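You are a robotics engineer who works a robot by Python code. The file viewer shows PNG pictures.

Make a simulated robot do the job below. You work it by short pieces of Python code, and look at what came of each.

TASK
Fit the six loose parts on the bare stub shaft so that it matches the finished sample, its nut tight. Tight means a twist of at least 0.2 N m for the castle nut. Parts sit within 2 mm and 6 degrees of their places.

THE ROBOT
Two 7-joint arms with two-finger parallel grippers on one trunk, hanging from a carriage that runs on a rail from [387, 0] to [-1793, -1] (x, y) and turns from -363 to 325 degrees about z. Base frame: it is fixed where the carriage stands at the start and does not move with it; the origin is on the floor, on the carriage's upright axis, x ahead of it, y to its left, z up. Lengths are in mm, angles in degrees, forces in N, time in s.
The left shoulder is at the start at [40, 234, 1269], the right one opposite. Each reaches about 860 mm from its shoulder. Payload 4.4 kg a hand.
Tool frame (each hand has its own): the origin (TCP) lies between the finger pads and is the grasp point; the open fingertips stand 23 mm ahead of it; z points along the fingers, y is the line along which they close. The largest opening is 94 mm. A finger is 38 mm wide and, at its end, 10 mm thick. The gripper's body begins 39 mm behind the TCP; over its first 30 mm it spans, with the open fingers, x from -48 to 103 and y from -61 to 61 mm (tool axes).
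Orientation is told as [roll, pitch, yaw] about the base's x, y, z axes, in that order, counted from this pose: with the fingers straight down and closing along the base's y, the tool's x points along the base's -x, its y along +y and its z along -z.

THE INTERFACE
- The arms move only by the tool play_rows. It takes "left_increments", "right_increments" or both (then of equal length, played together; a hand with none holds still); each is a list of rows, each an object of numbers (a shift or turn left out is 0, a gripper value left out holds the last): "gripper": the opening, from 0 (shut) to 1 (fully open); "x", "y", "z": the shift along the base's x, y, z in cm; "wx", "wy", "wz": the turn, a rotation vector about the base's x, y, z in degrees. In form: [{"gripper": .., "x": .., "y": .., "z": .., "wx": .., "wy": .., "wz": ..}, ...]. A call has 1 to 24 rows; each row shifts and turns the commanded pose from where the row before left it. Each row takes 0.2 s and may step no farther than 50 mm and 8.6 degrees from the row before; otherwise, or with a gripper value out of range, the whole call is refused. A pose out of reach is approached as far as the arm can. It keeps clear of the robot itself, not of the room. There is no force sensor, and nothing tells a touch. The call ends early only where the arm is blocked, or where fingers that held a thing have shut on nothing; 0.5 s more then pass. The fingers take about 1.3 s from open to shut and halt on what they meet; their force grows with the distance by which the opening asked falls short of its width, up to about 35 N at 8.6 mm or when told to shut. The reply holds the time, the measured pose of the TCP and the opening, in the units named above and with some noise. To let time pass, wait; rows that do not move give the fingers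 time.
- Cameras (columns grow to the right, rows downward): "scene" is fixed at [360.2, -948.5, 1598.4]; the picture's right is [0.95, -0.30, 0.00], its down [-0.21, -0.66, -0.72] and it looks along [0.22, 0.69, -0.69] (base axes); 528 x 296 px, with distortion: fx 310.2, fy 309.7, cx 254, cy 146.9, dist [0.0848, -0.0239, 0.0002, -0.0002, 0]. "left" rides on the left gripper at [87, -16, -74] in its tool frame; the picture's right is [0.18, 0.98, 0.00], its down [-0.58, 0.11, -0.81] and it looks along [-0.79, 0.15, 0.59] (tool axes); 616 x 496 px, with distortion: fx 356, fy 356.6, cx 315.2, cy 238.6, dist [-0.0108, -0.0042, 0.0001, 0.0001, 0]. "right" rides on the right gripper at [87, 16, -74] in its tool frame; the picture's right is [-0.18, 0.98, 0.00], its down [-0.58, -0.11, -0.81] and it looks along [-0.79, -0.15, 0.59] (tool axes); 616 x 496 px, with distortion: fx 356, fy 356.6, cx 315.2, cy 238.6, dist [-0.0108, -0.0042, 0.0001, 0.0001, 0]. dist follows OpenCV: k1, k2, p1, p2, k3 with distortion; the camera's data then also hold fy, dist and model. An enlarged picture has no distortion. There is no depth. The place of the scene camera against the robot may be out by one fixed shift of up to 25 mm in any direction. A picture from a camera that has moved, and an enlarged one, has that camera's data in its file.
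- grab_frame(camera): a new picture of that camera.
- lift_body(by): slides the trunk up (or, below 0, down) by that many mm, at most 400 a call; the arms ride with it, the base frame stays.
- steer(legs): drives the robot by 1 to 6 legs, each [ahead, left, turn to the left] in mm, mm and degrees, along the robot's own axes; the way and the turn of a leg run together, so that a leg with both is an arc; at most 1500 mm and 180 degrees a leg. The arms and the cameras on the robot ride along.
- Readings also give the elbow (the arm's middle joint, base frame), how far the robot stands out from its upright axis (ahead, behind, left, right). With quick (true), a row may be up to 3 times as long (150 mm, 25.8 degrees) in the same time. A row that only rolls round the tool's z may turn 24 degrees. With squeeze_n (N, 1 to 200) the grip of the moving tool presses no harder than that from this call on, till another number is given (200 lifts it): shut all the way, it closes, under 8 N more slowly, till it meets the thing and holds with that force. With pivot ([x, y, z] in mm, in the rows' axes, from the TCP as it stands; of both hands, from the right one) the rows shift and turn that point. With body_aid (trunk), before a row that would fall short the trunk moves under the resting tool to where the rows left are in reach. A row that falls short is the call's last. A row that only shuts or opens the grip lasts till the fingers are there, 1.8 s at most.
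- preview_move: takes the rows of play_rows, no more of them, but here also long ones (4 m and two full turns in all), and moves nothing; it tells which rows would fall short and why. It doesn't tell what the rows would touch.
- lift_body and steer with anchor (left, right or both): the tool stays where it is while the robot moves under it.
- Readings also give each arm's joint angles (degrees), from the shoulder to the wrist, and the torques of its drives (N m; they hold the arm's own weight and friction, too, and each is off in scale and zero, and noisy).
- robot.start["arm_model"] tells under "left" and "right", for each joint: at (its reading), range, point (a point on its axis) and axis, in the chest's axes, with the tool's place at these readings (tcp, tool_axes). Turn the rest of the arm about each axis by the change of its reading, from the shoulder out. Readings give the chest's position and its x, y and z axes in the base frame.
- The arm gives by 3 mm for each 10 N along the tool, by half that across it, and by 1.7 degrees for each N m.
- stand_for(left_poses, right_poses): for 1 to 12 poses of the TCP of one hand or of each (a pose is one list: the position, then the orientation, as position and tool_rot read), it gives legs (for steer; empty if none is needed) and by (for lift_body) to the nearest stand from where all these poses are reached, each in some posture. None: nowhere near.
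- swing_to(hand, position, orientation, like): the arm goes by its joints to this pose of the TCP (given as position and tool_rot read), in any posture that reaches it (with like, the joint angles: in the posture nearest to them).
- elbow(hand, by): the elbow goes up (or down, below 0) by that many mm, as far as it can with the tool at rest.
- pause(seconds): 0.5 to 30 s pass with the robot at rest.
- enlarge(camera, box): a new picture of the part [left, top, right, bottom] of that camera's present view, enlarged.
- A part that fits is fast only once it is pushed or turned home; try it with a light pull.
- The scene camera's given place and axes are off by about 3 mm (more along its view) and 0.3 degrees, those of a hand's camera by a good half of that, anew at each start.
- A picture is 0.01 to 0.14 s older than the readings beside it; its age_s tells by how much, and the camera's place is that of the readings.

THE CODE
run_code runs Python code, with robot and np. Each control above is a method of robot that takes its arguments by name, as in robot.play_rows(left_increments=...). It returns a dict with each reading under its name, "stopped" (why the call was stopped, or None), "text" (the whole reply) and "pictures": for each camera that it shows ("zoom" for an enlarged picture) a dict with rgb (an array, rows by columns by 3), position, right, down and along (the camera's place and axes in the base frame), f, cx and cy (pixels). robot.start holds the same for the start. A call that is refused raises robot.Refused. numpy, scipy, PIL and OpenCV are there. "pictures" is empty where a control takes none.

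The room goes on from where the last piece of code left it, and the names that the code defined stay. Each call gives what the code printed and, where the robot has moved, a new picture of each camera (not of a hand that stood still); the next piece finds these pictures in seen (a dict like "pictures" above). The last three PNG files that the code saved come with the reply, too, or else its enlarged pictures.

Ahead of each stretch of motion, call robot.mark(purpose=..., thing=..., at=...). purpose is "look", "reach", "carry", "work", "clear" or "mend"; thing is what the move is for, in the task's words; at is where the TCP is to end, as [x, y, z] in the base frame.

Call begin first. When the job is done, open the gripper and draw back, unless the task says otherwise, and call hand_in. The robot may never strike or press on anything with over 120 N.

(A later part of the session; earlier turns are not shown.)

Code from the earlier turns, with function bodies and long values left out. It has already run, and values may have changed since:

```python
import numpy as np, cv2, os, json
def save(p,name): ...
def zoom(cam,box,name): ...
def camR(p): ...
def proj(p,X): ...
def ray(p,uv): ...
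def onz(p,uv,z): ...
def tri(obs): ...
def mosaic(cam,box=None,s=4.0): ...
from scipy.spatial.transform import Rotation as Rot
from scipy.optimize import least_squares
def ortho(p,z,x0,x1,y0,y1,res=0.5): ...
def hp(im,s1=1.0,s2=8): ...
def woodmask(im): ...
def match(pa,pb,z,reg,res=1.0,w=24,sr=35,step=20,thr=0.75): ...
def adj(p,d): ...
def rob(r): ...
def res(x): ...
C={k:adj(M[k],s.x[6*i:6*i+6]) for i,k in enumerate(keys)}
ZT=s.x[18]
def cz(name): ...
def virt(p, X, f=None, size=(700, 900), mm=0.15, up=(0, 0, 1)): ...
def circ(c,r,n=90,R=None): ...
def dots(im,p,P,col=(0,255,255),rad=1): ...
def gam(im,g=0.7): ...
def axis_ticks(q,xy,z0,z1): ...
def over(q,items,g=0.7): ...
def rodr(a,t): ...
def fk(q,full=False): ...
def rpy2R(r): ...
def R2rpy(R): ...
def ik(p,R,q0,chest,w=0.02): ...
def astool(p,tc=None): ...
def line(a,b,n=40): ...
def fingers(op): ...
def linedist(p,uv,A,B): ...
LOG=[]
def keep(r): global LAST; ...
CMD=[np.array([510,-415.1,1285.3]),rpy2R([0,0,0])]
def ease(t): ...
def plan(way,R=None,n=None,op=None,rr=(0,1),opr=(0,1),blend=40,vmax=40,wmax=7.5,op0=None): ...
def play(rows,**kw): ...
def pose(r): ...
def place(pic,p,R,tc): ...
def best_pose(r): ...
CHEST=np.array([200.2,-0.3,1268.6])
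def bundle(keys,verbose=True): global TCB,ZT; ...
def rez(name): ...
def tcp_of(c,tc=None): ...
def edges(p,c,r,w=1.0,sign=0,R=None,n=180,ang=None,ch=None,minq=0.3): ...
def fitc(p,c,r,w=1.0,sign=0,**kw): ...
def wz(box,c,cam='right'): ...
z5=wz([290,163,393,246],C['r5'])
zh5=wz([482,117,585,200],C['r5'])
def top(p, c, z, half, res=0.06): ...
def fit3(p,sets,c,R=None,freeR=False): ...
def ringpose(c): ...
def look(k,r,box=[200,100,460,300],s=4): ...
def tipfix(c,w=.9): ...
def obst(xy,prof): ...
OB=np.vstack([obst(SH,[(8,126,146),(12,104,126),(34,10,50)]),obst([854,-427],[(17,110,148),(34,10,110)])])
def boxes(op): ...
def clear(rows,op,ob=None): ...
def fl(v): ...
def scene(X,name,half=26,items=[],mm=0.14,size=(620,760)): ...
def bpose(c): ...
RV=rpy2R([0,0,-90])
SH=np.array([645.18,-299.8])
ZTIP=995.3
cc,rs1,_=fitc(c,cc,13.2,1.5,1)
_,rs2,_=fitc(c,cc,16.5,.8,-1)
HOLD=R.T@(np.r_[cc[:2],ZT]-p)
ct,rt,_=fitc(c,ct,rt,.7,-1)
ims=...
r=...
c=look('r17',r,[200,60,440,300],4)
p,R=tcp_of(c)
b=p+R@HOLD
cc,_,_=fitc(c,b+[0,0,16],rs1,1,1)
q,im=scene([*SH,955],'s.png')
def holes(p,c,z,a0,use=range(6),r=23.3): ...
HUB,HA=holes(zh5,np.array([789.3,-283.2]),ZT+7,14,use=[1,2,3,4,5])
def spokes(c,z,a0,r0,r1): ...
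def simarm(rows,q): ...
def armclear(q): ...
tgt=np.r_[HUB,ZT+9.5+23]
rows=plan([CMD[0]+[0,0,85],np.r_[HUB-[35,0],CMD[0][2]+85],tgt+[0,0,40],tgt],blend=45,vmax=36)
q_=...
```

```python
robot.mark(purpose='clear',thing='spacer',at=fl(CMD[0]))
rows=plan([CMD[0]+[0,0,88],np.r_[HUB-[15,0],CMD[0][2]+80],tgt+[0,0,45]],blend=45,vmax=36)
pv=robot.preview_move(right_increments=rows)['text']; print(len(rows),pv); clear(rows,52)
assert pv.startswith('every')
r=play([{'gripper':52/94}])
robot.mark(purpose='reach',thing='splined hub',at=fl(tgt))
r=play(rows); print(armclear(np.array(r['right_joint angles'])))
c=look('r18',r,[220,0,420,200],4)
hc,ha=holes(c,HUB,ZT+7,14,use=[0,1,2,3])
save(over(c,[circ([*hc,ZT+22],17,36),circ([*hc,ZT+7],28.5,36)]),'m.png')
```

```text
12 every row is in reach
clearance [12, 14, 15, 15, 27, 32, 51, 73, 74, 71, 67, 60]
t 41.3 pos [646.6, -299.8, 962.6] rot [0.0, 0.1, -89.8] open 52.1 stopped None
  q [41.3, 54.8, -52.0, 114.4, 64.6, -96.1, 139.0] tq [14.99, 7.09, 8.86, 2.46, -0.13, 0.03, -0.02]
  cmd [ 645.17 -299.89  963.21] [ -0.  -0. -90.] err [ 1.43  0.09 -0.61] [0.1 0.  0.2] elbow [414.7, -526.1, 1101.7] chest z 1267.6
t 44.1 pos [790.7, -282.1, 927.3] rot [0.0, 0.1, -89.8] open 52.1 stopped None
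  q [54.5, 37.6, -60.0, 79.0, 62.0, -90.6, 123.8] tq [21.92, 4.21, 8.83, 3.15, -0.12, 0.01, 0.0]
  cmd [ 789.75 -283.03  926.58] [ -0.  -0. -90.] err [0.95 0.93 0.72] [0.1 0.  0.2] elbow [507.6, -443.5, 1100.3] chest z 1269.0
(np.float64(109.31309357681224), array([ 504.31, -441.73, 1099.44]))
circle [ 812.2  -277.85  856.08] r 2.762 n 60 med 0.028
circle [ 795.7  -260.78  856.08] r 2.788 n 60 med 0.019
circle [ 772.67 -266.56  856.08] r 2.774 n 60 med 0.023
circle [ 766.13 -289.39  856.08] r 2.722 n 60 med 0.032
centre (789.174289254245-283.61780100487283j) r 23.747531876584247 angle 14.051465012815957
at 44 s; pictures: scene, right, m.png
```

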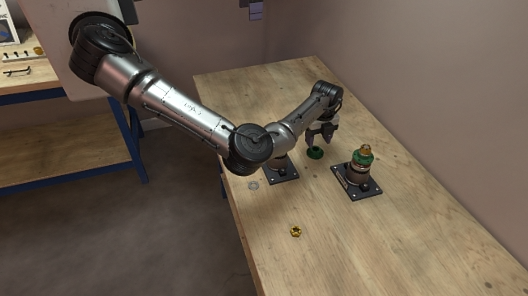

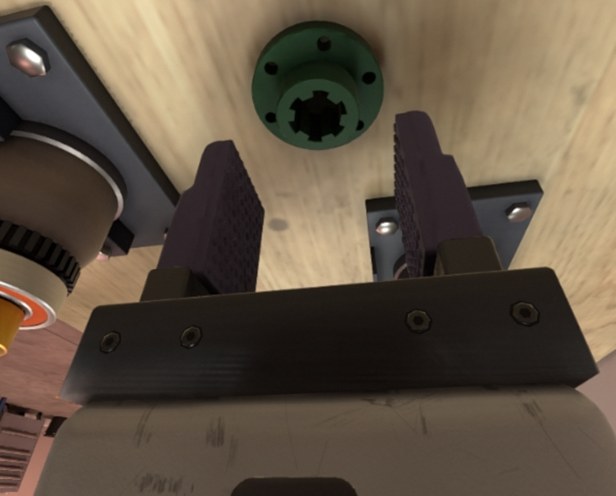

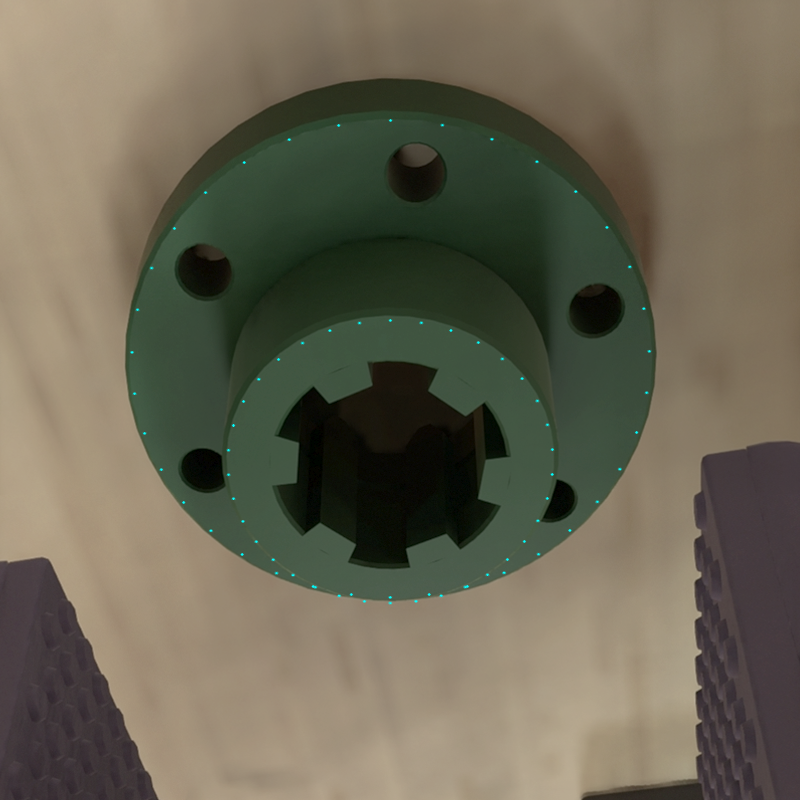

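```python
hc,ha=holes(c,HUB,ZT+8,14,use=[0,1,2,3],r=23.5)
p,R=tcp_of(c); d=np.r_[hc,ZT+10.6+23]-p; print(d)
r=play(plan([CMD[0]+d*[1,1,0.55],CMD[0]+d],n=4)+[{'gripper':22/94}]); print(armclear(np.array(r['right_joint angles'])))
c=look('r19',r,[220,70,420,270],4)
hc,ha=holes(c,hc,ZT+8,14,use=[0,1,2,3],r=23.5)
cc,rh,_=fitc(c,[*hc,ZT+22],17,.8,-1,ang=np.arange(20,160,2.))
p,R=tcp_of(c); HOLD=R.T@(np.r_[hc,ZT]-p); UP=R.T@[0,0,1]; print(HOLD,p)
save(over(c,[circ([*hc,ZT+22],17,36),circ([*hc,ZT+8],28.5,36)]),'m.png')
```

```text
circle [ 812.15 -277.27  857.08] r 2.744 n 60 med 0.03
circle [ 795.77 -260.32  857.08] r 2.769 n 60 med 0.018
circle [ 772.9  -266.06  857.08] r 2.755 n 60 med 0.021
circle [ 766.41 -288.76  857.08] r 2.721 n 60 med 0.041
centre (789.2909206402512-283.0087635362093j) r 23.584802045254275 angle 14.079375684738016
[ -1.02  -0.47 -44.08]
t 46.0 pos [790.4, -282.9, 882.2] rot [0.0, 0.1, -89.8] open 34.0 stopped None
  q [51.6, 35.7, -60.6, 74.5, 59.7, -86.0, 121.7] tq [22.22, 4.61, 8.37, 3.02, -0.06, -0.04, -0.07]
  cmd [ 788.72 -283.5   882.5 ] [ -0.  -0. -90.] err [ 1.68  0.6  -0.3 ] [0.1 0.  0.2] elbow [503.0, -432.2, 1084.3] chest z 1269.0
(np.float64(79.52551241314026), array([ 500.56, -431.1 , 1081.85]))
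circle [ 811.74 -277.47  857.08] r 2.641 n 55 med 0.131
circle [ 796.75 -260.6   857.08] r 2.77 n 60 med 0.022
circle [ 773.75 -266.37  857.08] r 2.811 n 52 med 0.094
circle [ 766.61 -288.73  857.08] r 3.314 n 55 med 0.186
centre (789.5498201683657-283.1011257200191j) r 23.286283412932214 angle 13.406966906677416
circle [ 790.23 -283.77  871.08] r 17.182 n 70 med 0.01
[-0.15 -0.58 32.96] [ 790.13 -283.01  882.04]
at 46 s; pictures: scene, right, m.png
```

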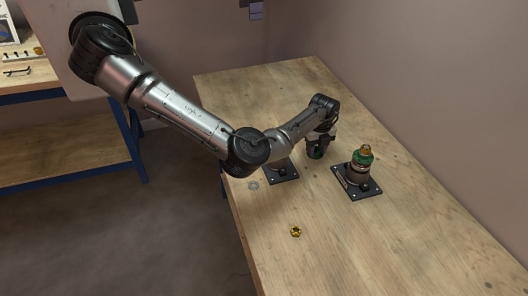

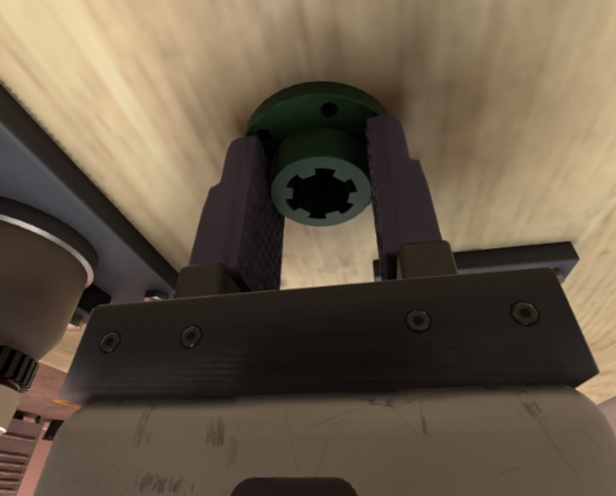

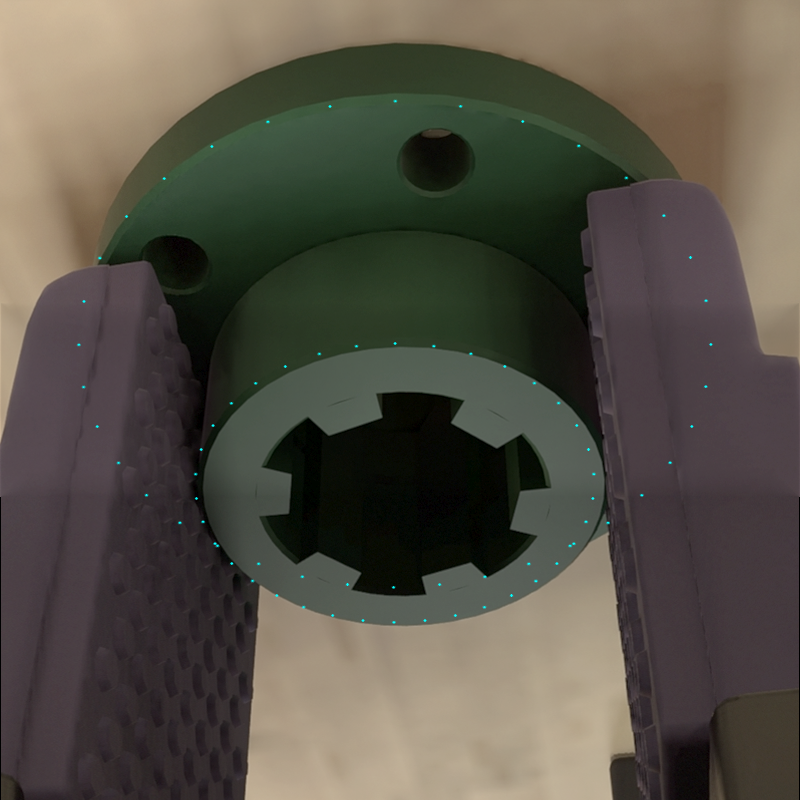

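```python
fitc(C['r18'],[789.3,-283,ZT+22],17,.5,-1); fitc(C['r18'],[789.3,-283,ZT+8],28.7,.5,-1,ang=np.arange(0,180,2.))
cc,rh,uh=fitc(c,cc,17.1,.8,0)
h1,_,_=fitc(c,[796.75,-260.6,ZT+8],2.77,.5,1,ch=[-1,1,0],n=60); ha=np.degrees(np.arctan2(*(h1-cc)[1::-1]))-60; print(ha,np.linalg.norm((h1-cc)[:2]))
HOLD=R.T@(cc-[0,0,22]-p); print(HOLD)
RH=rpy2R([0,0,-90+30-ha]); off=-RH@HOLD
robot.mark(purpose='carry',thing='splined hub',at=fl(np.r_[SH,ZT+104]+off))
rows=plan([CMD[0]+[0,0,150],np.array([SH[0]+40,SH[1],ZTIP+26])+off,np.r_[SH,ZTIP+4]+off],RH,rr=(.15,.8),blend=55,vmax=32)
pv=robot.preview_move(right_increments=rows)['text']; print(len(rows),pv); clear(rows,34)
print(np.cumsum([[w[k]*10 for k in 'xyz'] for w in rows],0)+CMD[0]-off-np.r_[SH,ZTIP])
assert pv.startswith('every') and abs(ha-14)<2
r=play(rows)
c=look('r20',r,[220,0,420,250],4)
p,R=tcp_of(c); b=p+R@HOLD; print(b,b[2]-ZT)
cc,_,_=fitc(c,b+[0,0,22],rh,.8,0)
save(over(c,[circ([*SH,ZT+88],24.3,60),circ([*SH,ZT+104],16.5,40)],.8),'m.png')
q,im=scene([*SH,985],'s.png',items=[circ(b+[0,0,8],28.5,40),circ([*SH,ZT+104],16.5,40)])
```

```text
circle [ 789.22 -283.35  871.08] r 17.157 n 129 med 0.03
circle [ 789.25 -283.22  857.08] r 28.621 n 86 med 0.015
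circle [ 790.23 -283.69  871.08] r 17.128 n 180 med 0.026
circle [ 796.75 -260.6   857.08] r 2.768 n 60 med 0.025
14.239195999995403 23.991636670874215
[-0.74  0.1  32.96]
12 every row is in reach
clearance [55, 55, 58, 71, 77, 84, 70, 47, 31, 26, 20, 17]
[[ 143.84   15.61 -133.43]
 [ 143.84   15.61 -115.52]
 [ 143.84   15.61  -92.59]
 [ 143.84   15.61  -65.57]
 [ 142.74   15.45  -35.71]
 [ 131.     13.68   -6.99]
 [ 105.98    9.92   10.98]
 [  77.2     5.71   17.63]
 [  50.42    2.56   18.81]
 [  27.85    0.76   15.49]
 [  10.96    0.08    9.63]
 [   0.      0.      4.  ]]
t 48.8 pos [644.5, -298.6, 1032.6] rot [-0.1, 0.1, -74.1] open 34.0 stopped None
  q [51.7, 57.4, -54.7, 118.0, 73.5, -100.5, 127.0] tq [17.59, 6.05, 10.22, 1.4, 0.05, -0.15, -0.03]
  cmd [ 644.88 -299.11 1032.26] [ -0.    -0.   -74.24] err [-0.38  0.51  0.34] [0.07 0.12 0.14] elbow [424.5, -535.0, 1147.6] chest z 1268.8
[ 644.64 -298.96  999.61] 150.52543969030194
circle [ 644.69 -298.94 1021.61] r 17.109 n 146 med 0.02
at 49 s; pictures: scene, right, m.png, s.png
```

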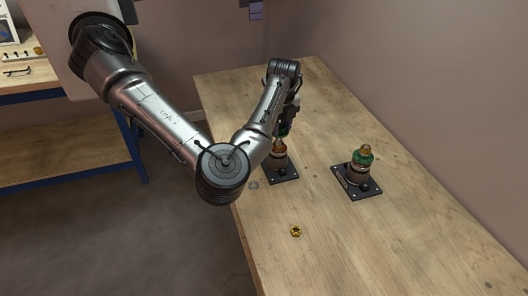

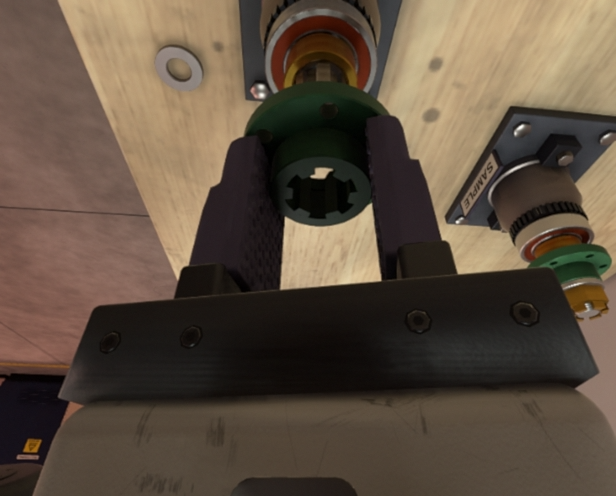

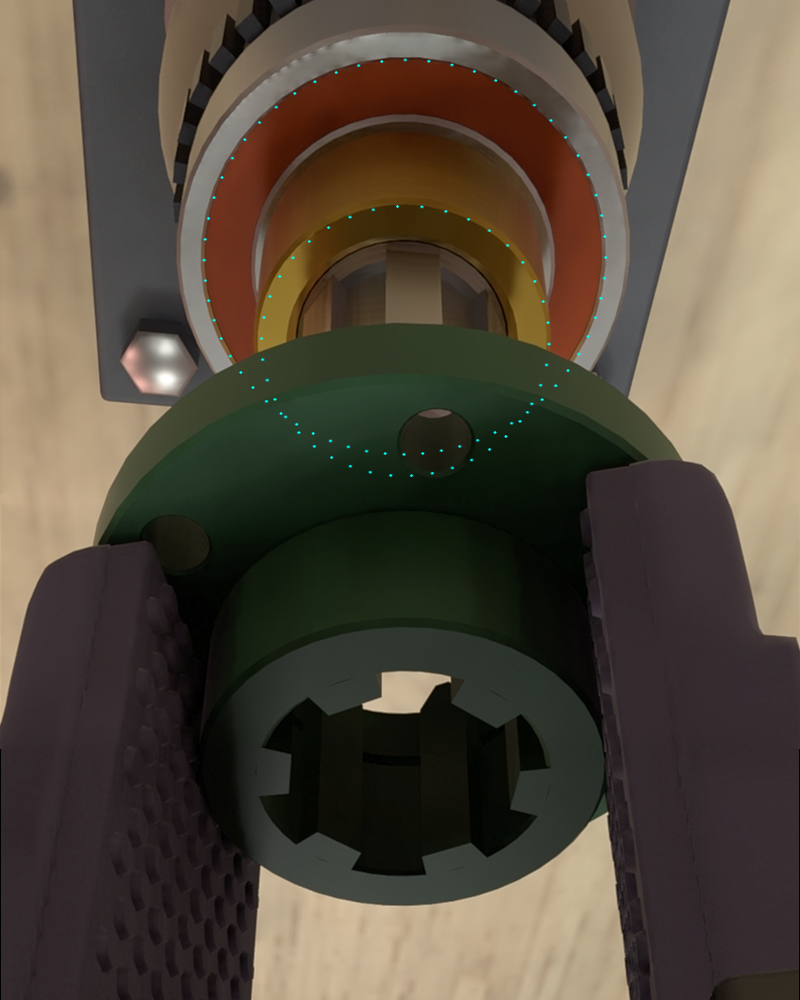

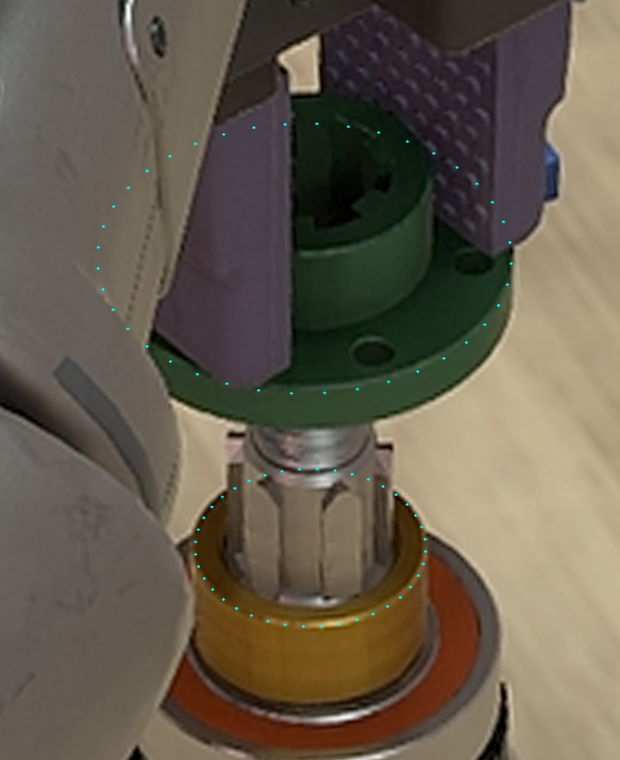

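```python
def locate(c,refs,reg,res=0.6):
    ms=[(a,match(C[a],c,ZT,reg,res=res,sr=10,step=14,thr=.75,w=18)) for a in refs]; ms=[(a,m) for a,m in ms if len(m)]
    W=np.vstack([onz(C[a],m[:,:2],ZT) for a,m in ms]); U=np.vstack([m[:,2:] for a,m in ms])
    s=least_squares(lambda x:np.r_[rob(((onz(adj(c,x),U,ZT)-W)[:,:2]/0.3).ravel()),x[:3]/1.0,x[3:]/0.05],np.zeros(6))
    print('locate',[len(m) for a,m in ms],s.x,np.sqrt(np.diag(np.linalg.inv(s.jac.T@s.jac))),np.median(abs(s.fun))); return s.x
cw=look('r20w',r,[0,0,616,300],2.5)
dx=locate(cw,['s0','r0','r1','r2','r5'],(480,950,-600,-230))
dx=locate(cw,['r0','r1','r2','r5'],(480,950,-600,-230))
for k in ('r16','r20'):
    print(k)
    a,ra,_=fitc(C[k],[*SH,ZT+88],24.3,1,1,ch=[-.5,0,1],ang=np.arange(-20,215,2.)); print('  ->',C[k]['position']+(a-C[k]['position'])*24.33/ra)
    a,ra,_=fitc(C[k],[*SH,ZT+88],27,.6,-1,ang=np.arange(-20,215,2.)); print('  ->',C[k]['position']+(a-C[k]['position'])*27/ra)
a,ra,_=fitc(c,[*SH,ZT+104],16.5,.6,0,ang=np.arange(5,200,2.)); print('  ->',c['position']+(a-c['position'])*16.52/ra)
print('scene')
h2,_,_=fitc(q,b+[0,-23.5,8],2.7,1.2,1,ch=[-1,1,0],n=60); h3,_,_=fitc(q,b+[20.35,-11.75,8],2.7,1.2,1,ch=[-1,1,0],ang=np.arange(-200,30,5.))
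print(h2-[0,-23.5,0],h3-[20.35,-11.75,0]); fitc(q,[*SH,ZT+104],16.5,.8,0,ang=np.arange(-220,10,3.))
fitc(C['s0'],[*SH,ZTIP],6.63,.8,0)
save(over(q,[circ([*SH,ZT+104],16.5,40)]),'s.png')
```

```text
locate [235, 237, 175, 41, 9] [ 0.14  0.48 -0.47 -0.06 -0.12 -0.04] [0.06 0.04 0.05 0.01 0.01 0.01] 0.25717194879226174
locate [237, 175, 41, 9] [ 0.18  0.54 -0.51 -0.07 -0.11 -0.05] [0.08 0.05 0.06 0.01 0.01 0.01] 0.25250278590305947
r16
circle [ 645.58 -299.42  937.08] r 24.007 n 118 med 0.055
  -> [ 645.4  -300.6   935.14]
circle [ 645.53 -299.89  937.08] r 26.907 n 117 med 0.014
  -> [ 645.48 -300.2   936.58]
r20
circle [ 644.96 -299.72  937.08] r 24.452 n 117 med 0.017
  -> [ 644.91 -299.27  937.93]
circle [ 644.95 -299.72  937.08] r 26.907 n 95 med 0.022
  -> [ 644.99 -300.04  936.5 ]
circle [ 644.81 -299.75  953.08] r 16.56 n 88 med 0.011
  -> [ 644.79 -299.53  953.46]
scene
circle [ 644.87 -321.83 1007.61] r 2.69 n 60 med 0.118
circle [ 665.2  -309.85 1007.61] r 2.526 n 41 med 0.078
[ 644.87 -298.33 1007.61] [ 644.85 -298.1  1007.61]
circle [ 644.77 -299.83  953.08] r 16.464 n 73 med 0.061
circle [ 645.65 -298.96  995.3 ] r 6.664 n 155 med 0.05
at 49 s; pictures: s.png
```

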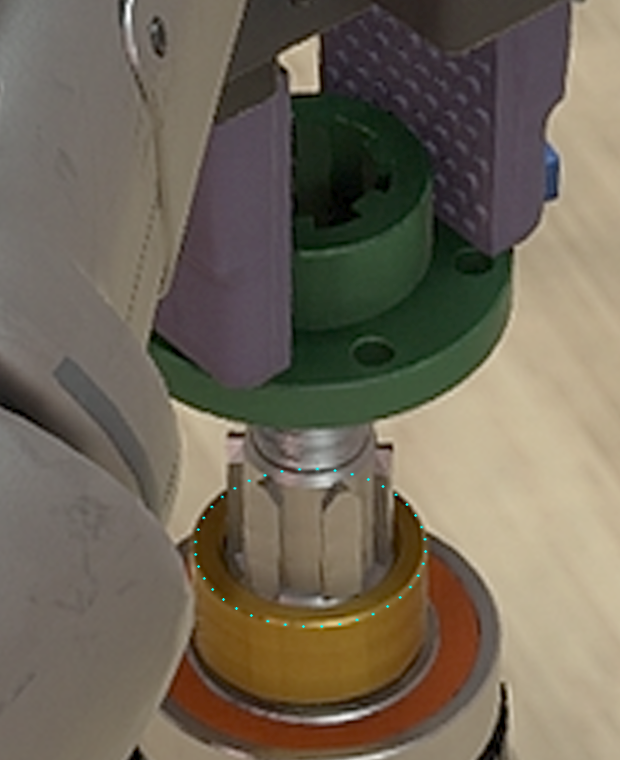

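```python
r=play([{'x':.015,'y':-.11,'z':-.25},{'z':-.5},{'z':-.65},{'z':-.55},{'z':-.25}])
c=look('r21',r,[240,60,400,240],5)
p,R=tcp_of(c); b=p+R@HOLD; print(b,b[2]-ZT)
cc,rr_,_=fitc(c,b+[0,0,22],rh,.8,0); print('hub top',c['position']+(cc-c['position'])*17.0/rr_)
save(over(c,[circ([*SH,ZTIP],6.6,30)],.6),'m.png')
ct,rt,_=fitc(c,[*SH,ZTIP],6.63,2,-1,ang=np.arange(150,420,2.)); print('tip',c['position']+(ct-c['position'])*6.6/rt)
q,im=scene([*SH,975],'s.png')
```

```text
t 50.1 pos [645.3, -299.0, 1009.8] rot [-0.2, 0.1, -74.1] open 34.0 stopped None
  q [49.6, 57.3, -55.6, 116.9, 71.2, -98.1, 126.1] tq [16.63, 6.59, 9.73, 1.99, -0.11, -0.02, -0.04]
  cmd [ 645.03 -300.21 1010.26] [ -0.    -0.   -74.24] err [ 0.27  1.21 -0.46] [0.04 0.22 0.14] elbow [422.9, -537.2, 1136.3] chest z 1268.8
[ 645.44 -299.92  977.29] 128.20573515740557
circle [ 645.54 -299.92  999.29] r 17.112 n 149 med 0.027
hub top [ 645.47 -299.34  999.84]
circle [ 645.5  -300.63  995.3 ] r 6.681 n 101 med 0.016
tip [ 645.38 -299.54  996.38]
at 50 s; pictures: scene, right, m.png, s.png
```

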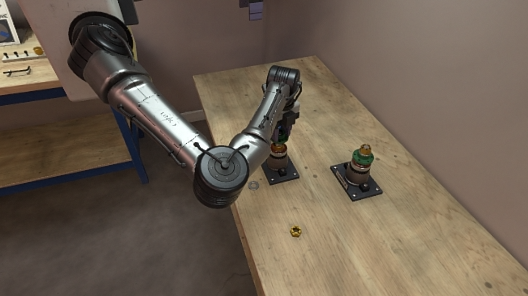

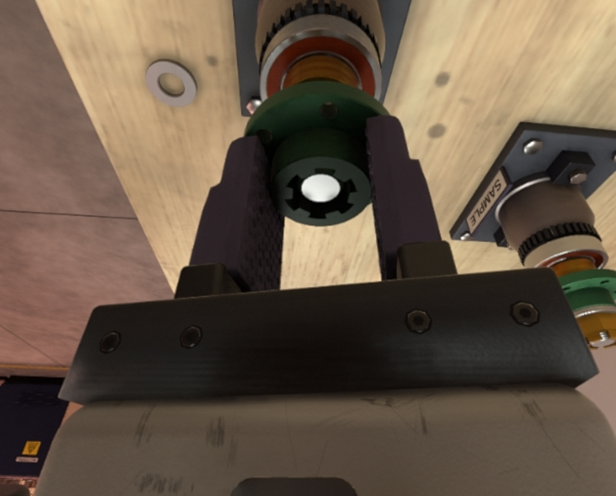

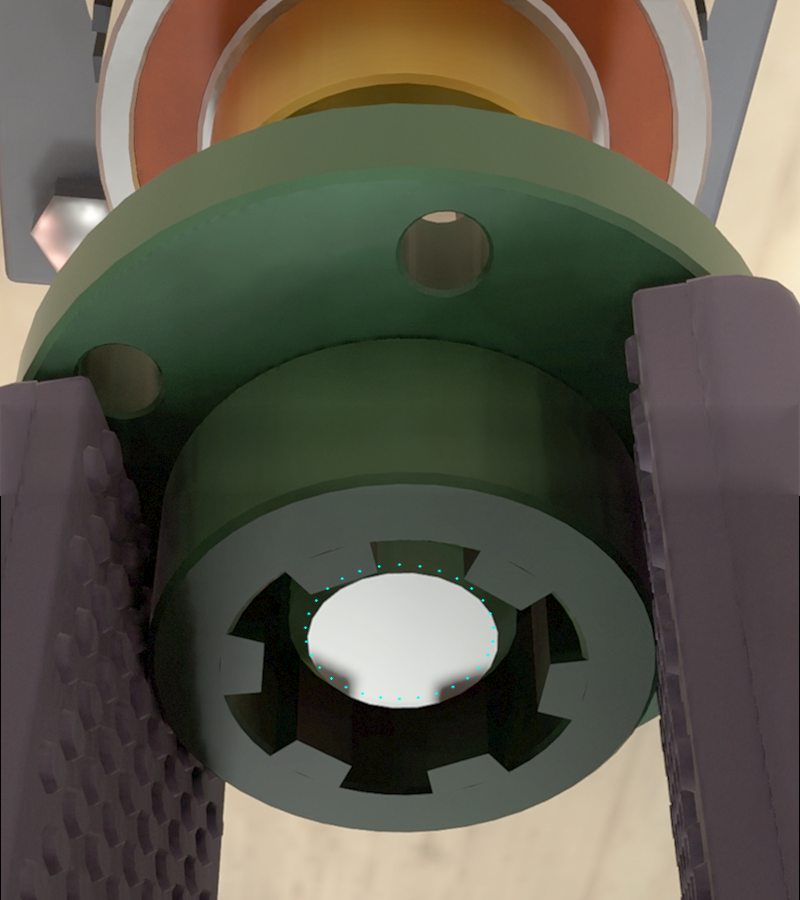

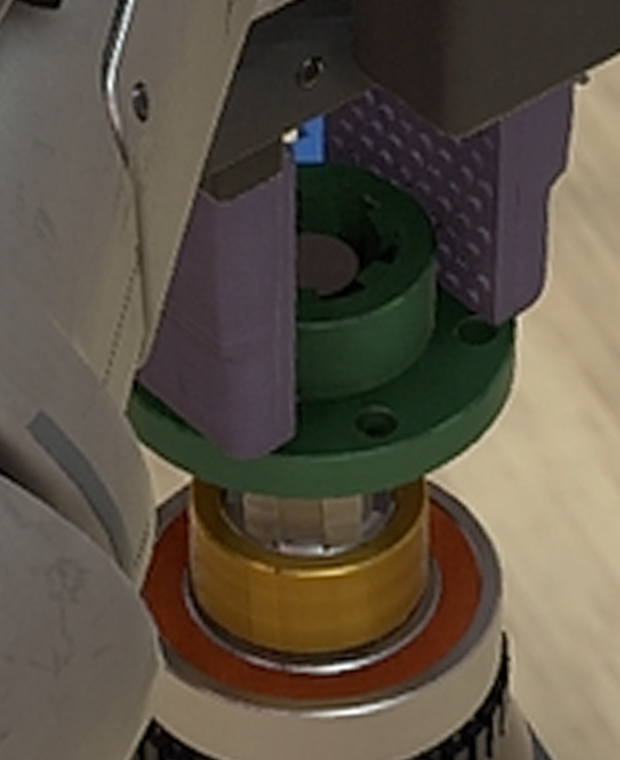

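```python
r=play([{'y':-.02,'z':-.2},{'z':-.25},{'z':-.25},{'z':-.3},{'z':-.4},{'z':-.45},{'z':-.4},{'z':-.25}])
c=look('r22',r,[220,60,420,280],4)
p,R=tcp_of(c); b=p+R@HOLD; print(b,b[2]-ZT)
cc,rr_,_=fitc(c,b+[0,0,22],rh,.8,0); print('hub top',c['position']+(cc-c['position'])*17.0/rr_)
save(over(c,[circ([*SH,ZTIP],6.6,30)],.6),'m.png')
ct,rt,_=fitc(c,[*SH,ZTIP],6.63,2,0); print('tip',c['position']+(ct-c['position'])*6.6/rt)
q,im=scene([*SH,960],'s.png')
```

```text
t 52.0 pos [644.9, -298.8, 987.0] rot [-0.1, 0.1, -74.1] open 34.0 stopped None
  q [47.3, 57.0, -56.7, 115.7, 68.6, -95.6, 125.3] tq [15.42, 7.08, 9.28, 2.15, 0.01, 0.13, -0.09]
  cmd [ 645.03 -300.41  985.26] [ -0.    -0.   -74.24] err [-0.13  1.61  1.74] [0.07 0.12 0.14] elbow [420.7, -531.1, 1124.6] chest z 1268.9
[ 644.97 -300.19  953.42] 104.33901761178743
circle [ 645.02 -300.21  975.42] r 17.132 n 125 med 0.025
hub top [ 644.95 -299.52  976.07]
circle [ 645.33 -301.63  995.3 ] r 6.743 n 173 med 0.013
tip [ 645.11 -299.71  996.67]
at 52 s; pictures: scene, right, m.png, s.png
```

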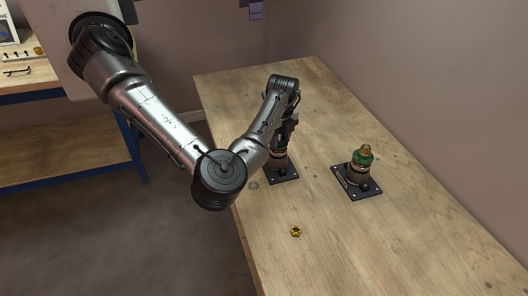

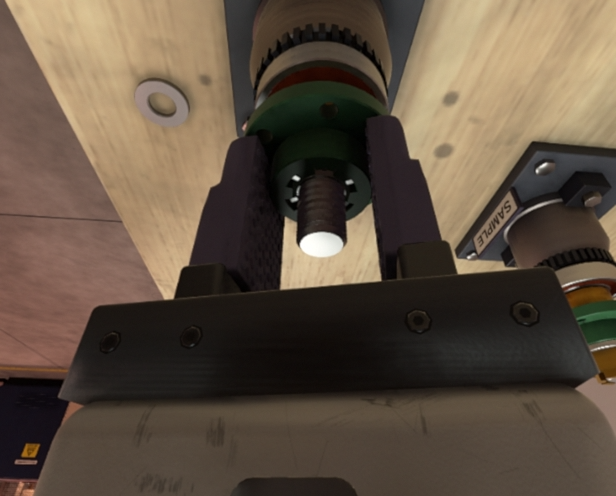

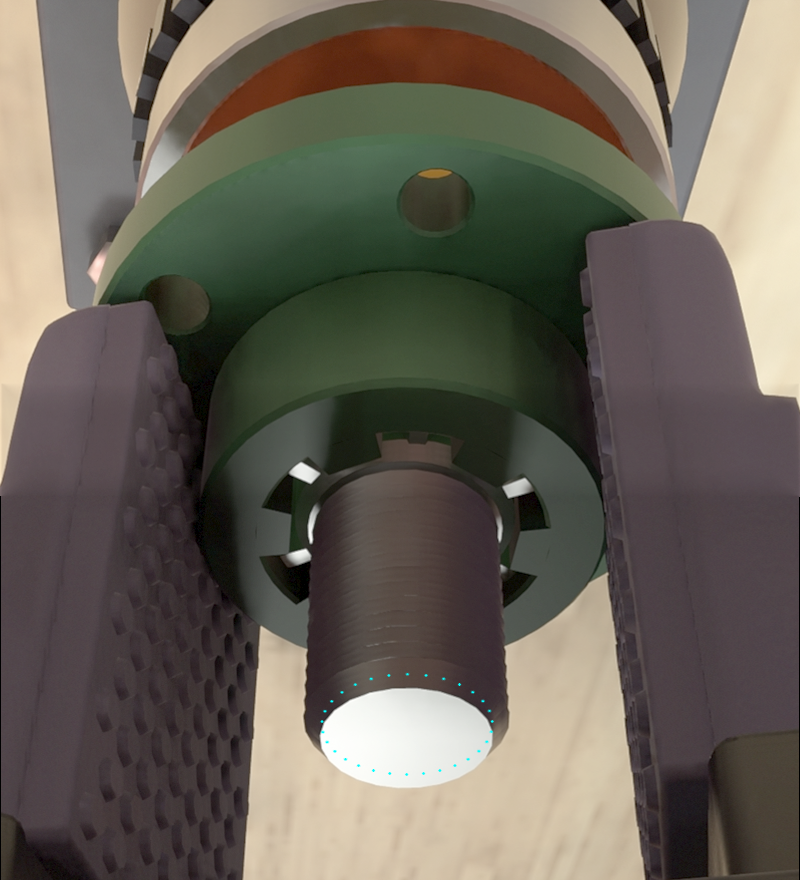

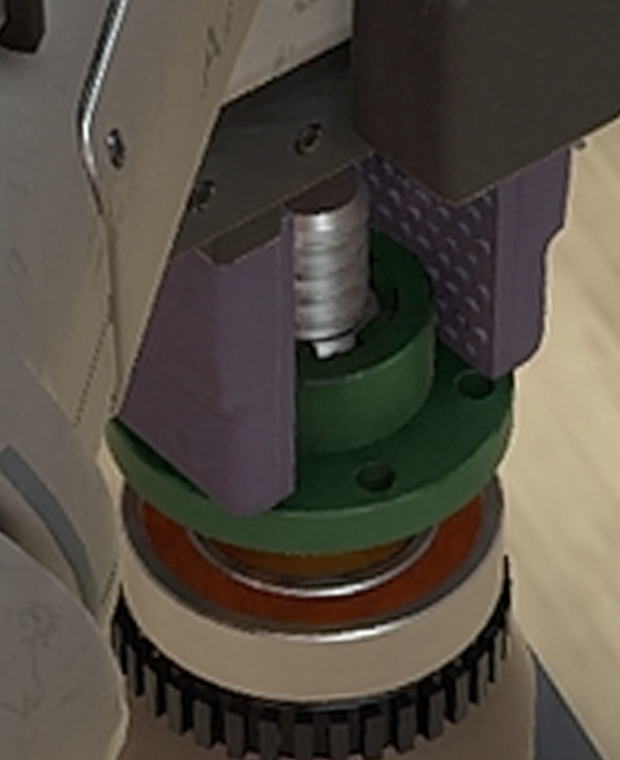

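```python
zw=wz([110,62,213,145],c)
wc,rw,_=fitc(zw,[*onz(zw,(305,245),ZT+4)[0]],16.5,1.5,-1); fitc(zw,wc,9.4,1,1)
RW=rpy2R([0,0,0]); tgt=np.r_[wc[:2],ZT+23+0.6]
rows=plan([CMD[0]+[0,0,58],np.r_[wc[:2]-[4,2],CMD[0][2]+55],tgt+[0,0,25]],RW,rr=(.15,.85),blend=45,vmax=32)
pv=robot.preview_move(right_increments=rows)['text']; print(len(rows),pv)
OB=np.vstack([obst(SH,[(8,126,146),(17.5,112,126),(29,60,112),(34,10,50)]),obst([854,-427],[(17,110,148),(34,10,110)])])
clear(rows,52)
save(over(zw,[circ(wc,rw,40),circ(wc-[0,0,3.5],17,40)]),'m.png')
```

```text
circle [ 546.68 -354.63  853.08] r 16.615 n 133 med 0.017
circle [ 546.68 -354.62  853.08] r 9.283 n 168 med 0.012
20 every row is in reach
clearance [3, 8, 10, 14, 13, 18, 23, 24, 31, 42, 52, 47, 46, 40, 33, 31, 25, 17, 15, 14]
at 52 s; pictures: scene, m.png
```

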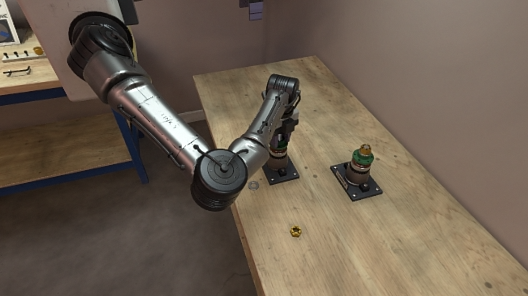

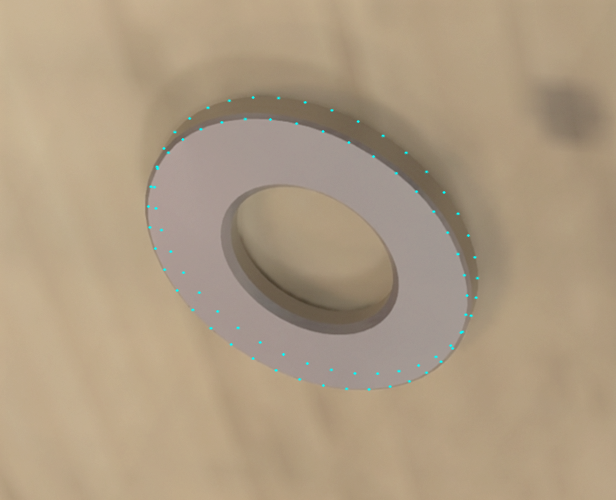

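```python
rows=plan([CMD[0]+[0,0,58],np.r_[wc[:2]-[4,2],CMD[0][2]+55],tgt+[0,0,25]],RW,rr=(.08,.95),blend=45,vmax=32,wmax=8.3); clear(rows,52)
robot.mark(purpose='clear',thing='splined hub',at=fl(CMD[0]))
r=play([{'gripper':52/94}])
robot.mark(purpose='reach',thing='washer',at=fl(tgt))
r=play(rows)
c=look('r23',r,[0,0,616,300],2.5)
dx=locate(c,['s0','r0','r2','r5'],(480,700,-520,-200),res=.5)
zw=wz([270,55,373,138],c)
wc,rw,_=fitc(zw,wc,16.5,1.8,0); wc2,rw2,_=fitc(zw,wc,9.25,.6,1); p,R=tcp_of(c); print(p,p-CMD[0])
save(over(zw,[circ(wc,rw,40),circ(wc-[0,0,3.5],17,40),circ(wc2,rw2,40)]),'m.png')
```

```text
clearance [5, 8, 13, 14, 22, 25, 38, 50, 44, 35, 28, 21, 15, 14]
t 53.0 pos [644.2, -298.7, 986.0] rot [-0.1, 0.1, -74.1] open 52.0 stopped None
  q [47.2, 57.0, -56.7, 115.7, 68.6, -95.5, 125.2] tq [15.86, 7.13, 9.04, 2.02, -0.06, -0.04, -0.04]
  cmd [ 645.03 -300.41  985.26] [ -0.    -0.   -74.24] err [-0.83  1.71  0.74] [0.07 0.12 0.14] elbow [420.7, -531.1, 1124.6] chest z 1268.8
t 56.2 pos [547.3, -355.1, 898.1] rot [0.1, -0.3, -0.1] open 52.0 stopped None
  q [34.5, 71.8, -65.5, 123.3, 60.3, -74.9, 51.9] tq [10.0, 10.56, 7.8, 2.83, -0.11, 0.0, 0.03]
  cmd [ 546.68 -354.63  897.68] [-0. -0. -0.] err [ 0.62 -0.47  0.42] [ 0.1 -0.3 -0.1] elbow [333.6, -581.3, 1159.9] chest z 1269.4
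locate [111, 114, 29] [-0.18  0.49  0.02  0.01  0.1   0.04] [0.06 0.08 0.07 0.02 0.02 0.02] 0.30349859987901295
circle [ 547.79 -354.31  853.08] r 16.863 n 92 med 0.039
circle [ 547.98 -354.41  853.08] r 9.437 n 84 med 0.076
[ 546.87 -354.68  897.29] [ 0.19 -0.05 -0.39]
at 56 s; pictures: scene, right, m.png
```

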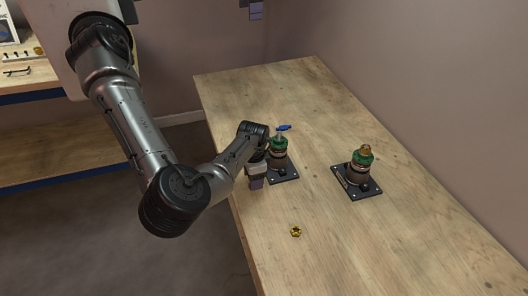

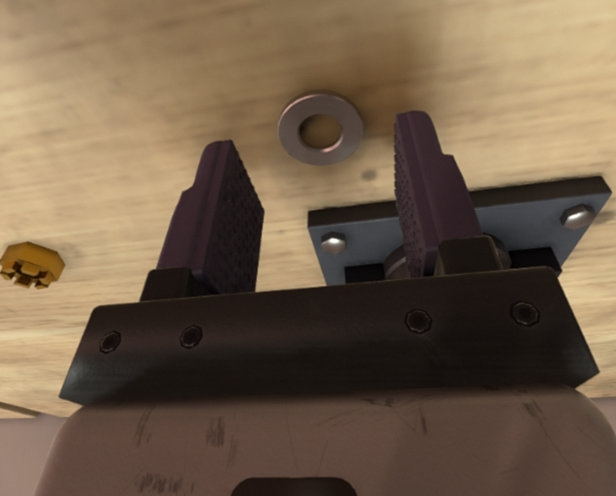

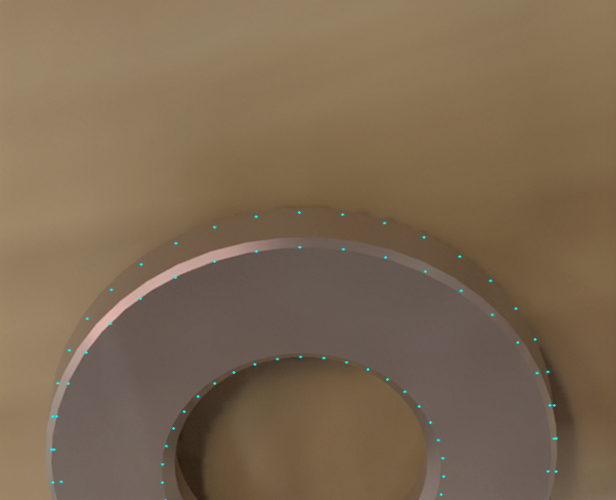

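```python
zw=wz([270,88,373,171],c)
wc,rw,_=fitc(zw,wc,16.7,.8,-1,ch=[-.6,0,1]); wc2,rw2,_=fitc(zw,wc,9.25,.6,1,ch=[-.6,0,1])
d=np.r_[wc[:2],ZT+23.6]-p; print(d); assert abs(d[:2]).max()<2
r=play(plan([CMD[0]+d],n=4))
r=play([{'gripper':22/94}])
c=look('r24',r,[240,90,400,220],6)
wc,rw,_=fitc(c,wc,16.7,1.5,-1,ch=[-.6,0,1]); wc2,rw2,_=fitc(c,wc,9.25,.8,1,ch=[-.6,0,1])
p,R=tcp_of(c); HOLD=R.T@(wc2-[0,0,4]-p); print(HOLD,p)
save(over(c,[circ(wc,rw,40),circ(wc2,rw2,40)]),'m.png')
q,im=scene([*wc[:2],ZT+10],'s.png',items=[p+L@R.T for L in fingers(r['right_opening'])],size=(700,500))
```

```text
circle [ 547.25 -354.43  853.08] r 16.978 n 180 med 0.017
circle [ 547.62 -354.48  853.08] r 9.308 n 146 med 0.014
[  0.39   0.25 -24.61]
t 57.3 pos [548.0, -353.6, 872.9] rot [0.0, -0.3, -0.2] open 52.0 stopped None
  q [32.8, 70.1, -66.5, 120.6, 57.9, -72.9, 51.7] tq [10.66, 11.53, 7.44, 3.0, 0.02, -0.08, -0.06]
  cmd [ 547.07 -354.38  873.07] [-0. -0. -0.] err [ 0.93  0.78 -0.17] [-0.  -0.3 -0.2] elbow [336.6, -576.8, 1148.2] chest z 1269.4
t 58.3 pos [548.0, -353.7, 872.9] rot [0.0, -0.3, -0.2] open 32.8 stopped None
  q [32.8, 70.1, -66.5, 120.6, 57.9, -72.9, 51.7] tq [10.32, 11.23, 7.7, 2.74, -0.03, -0.08, -0.04]
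  cmd [ 547.07 -354.38  873.07] [-0. -0. -0.] err [ 0.93  0.68 -0.17] [-0.  -0.3 -0.2] elbow [336.6, -576.8, 1148.2] chest z 1269.4
circle [ 547.04 -353.73  853.08] r 16.961 n 162 med 0.037
circle [ 547.43 -353.8   853.08] r 9.275 n 171 med 0.013
[ 0.17  0.2  23.69] [ 547.48 -354.    872.77]
at 58 s; pictures: scene, right, m.png, s.png
```

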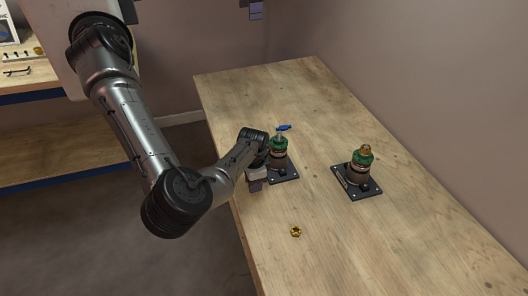

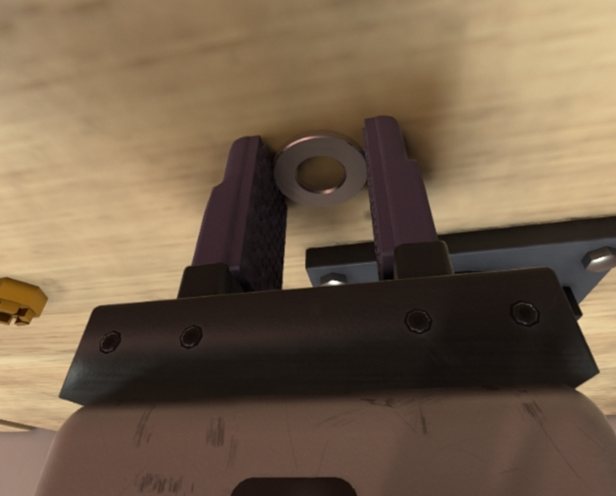

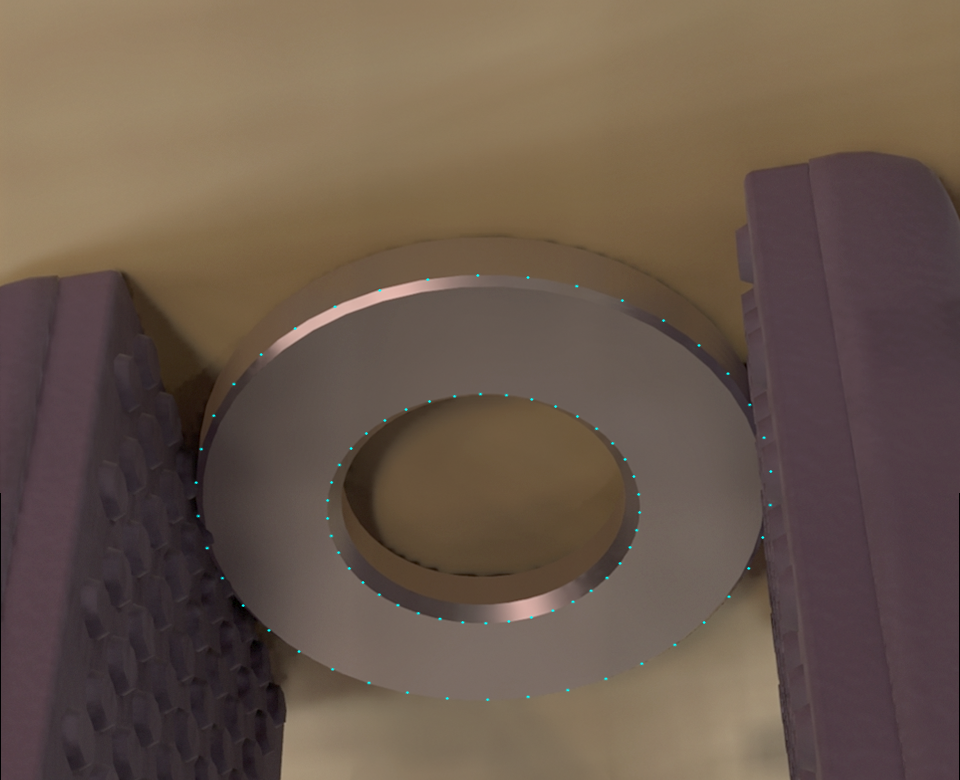

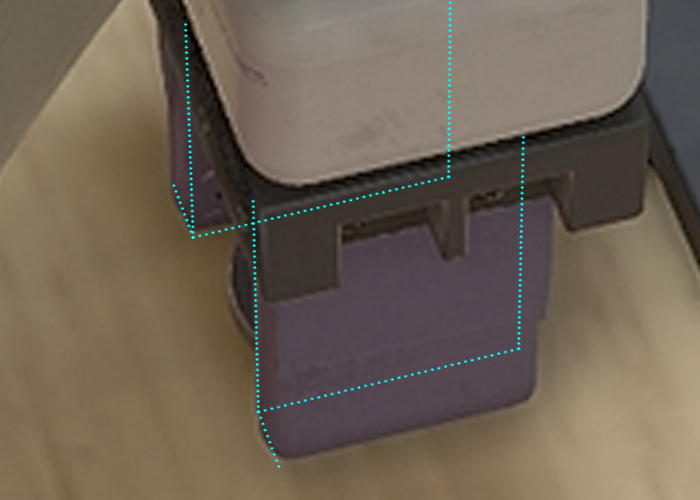

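```python
off=-RW@HOLD
robot.mark(purpose='carry',thing='washer',at=fl(np.r_[SH,ZT+126]+off))
rows=plan([CMD[0]+[0,0,158],np.r_[SH-[20,11],ZTIP+22]+off,np.r_[SH+[-.1,-.4],ZTIP+3.5]+off],blend=45,vmax=32)
pv=robot.preview_move(right_increments=rows)['text']; print(len(rows),pv); clear(rows,34)
print((np.cumsum([[w[k]*10 for k in 'xyz'] for w in rows],0)+CMD[0]-off-np.r_[SH,ZTIP])[-5:])
assert pv.startswith('every')
r=play(rows)
c=look('r25',r,[230,10,410,220],5)
p,R=tcp_of(c); b=p+R@HOLD; print(b,b[2]-ZT)
wc2,rw2,_=fitc(c,b+[0,0,4],9.275,.4,0)
save(over(c,[circ([*SH,ZTIP+.5],6.6,30),circ([*SH,ZT+126.3],17,40),circ([*SH,ZT+112],28.5,40),circ(b+[0,0,4],16.5,40)],.7),'m.png')
q,im=scene([*SH,975],'s.png',items=[circ(b+[0,0,4],16.5,40)])
```

```text
11 every row is in reach
clearance [14, 14, 16, 32, 45, 53, 46, 26, 17, 12, 9]
[[-69.74 -38.57  14.73]
 [-45.48 -25.13  18.11]
 [-24.64 -13.67  16.44]
 [ -9.2   -5.28  10.59]
 [ -0.1   -0.4    3.5 ]]
t 61.1 pos [643.9, -298.6, 1022.1] rot [0.0, -0.3, -0.2] open 32.8 stopped None
  q [53.2, 58.6, -58.7, 117.8, 73.2, -97.2, 53.1] tq [15.48, 6.66, 9.33, 1.93, -0.02, 0.02, -0.02]
  cmd [ 645.25 -300.39 1022.49] [-0. -0. -0.] err [-1.35  1.79 -0.39] [-0.  -0.3 -0.2] elbow [424.2, -540.3, 1153.3] chest z 1269.1
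[ 643.77 -298.94  998.14] 149.05452103121593
circle [ 643.78 -298.95 1002.14] r 9.279 n 142 med 0.012
at 61 s; pictures: scene, right, m.png, s.png
```

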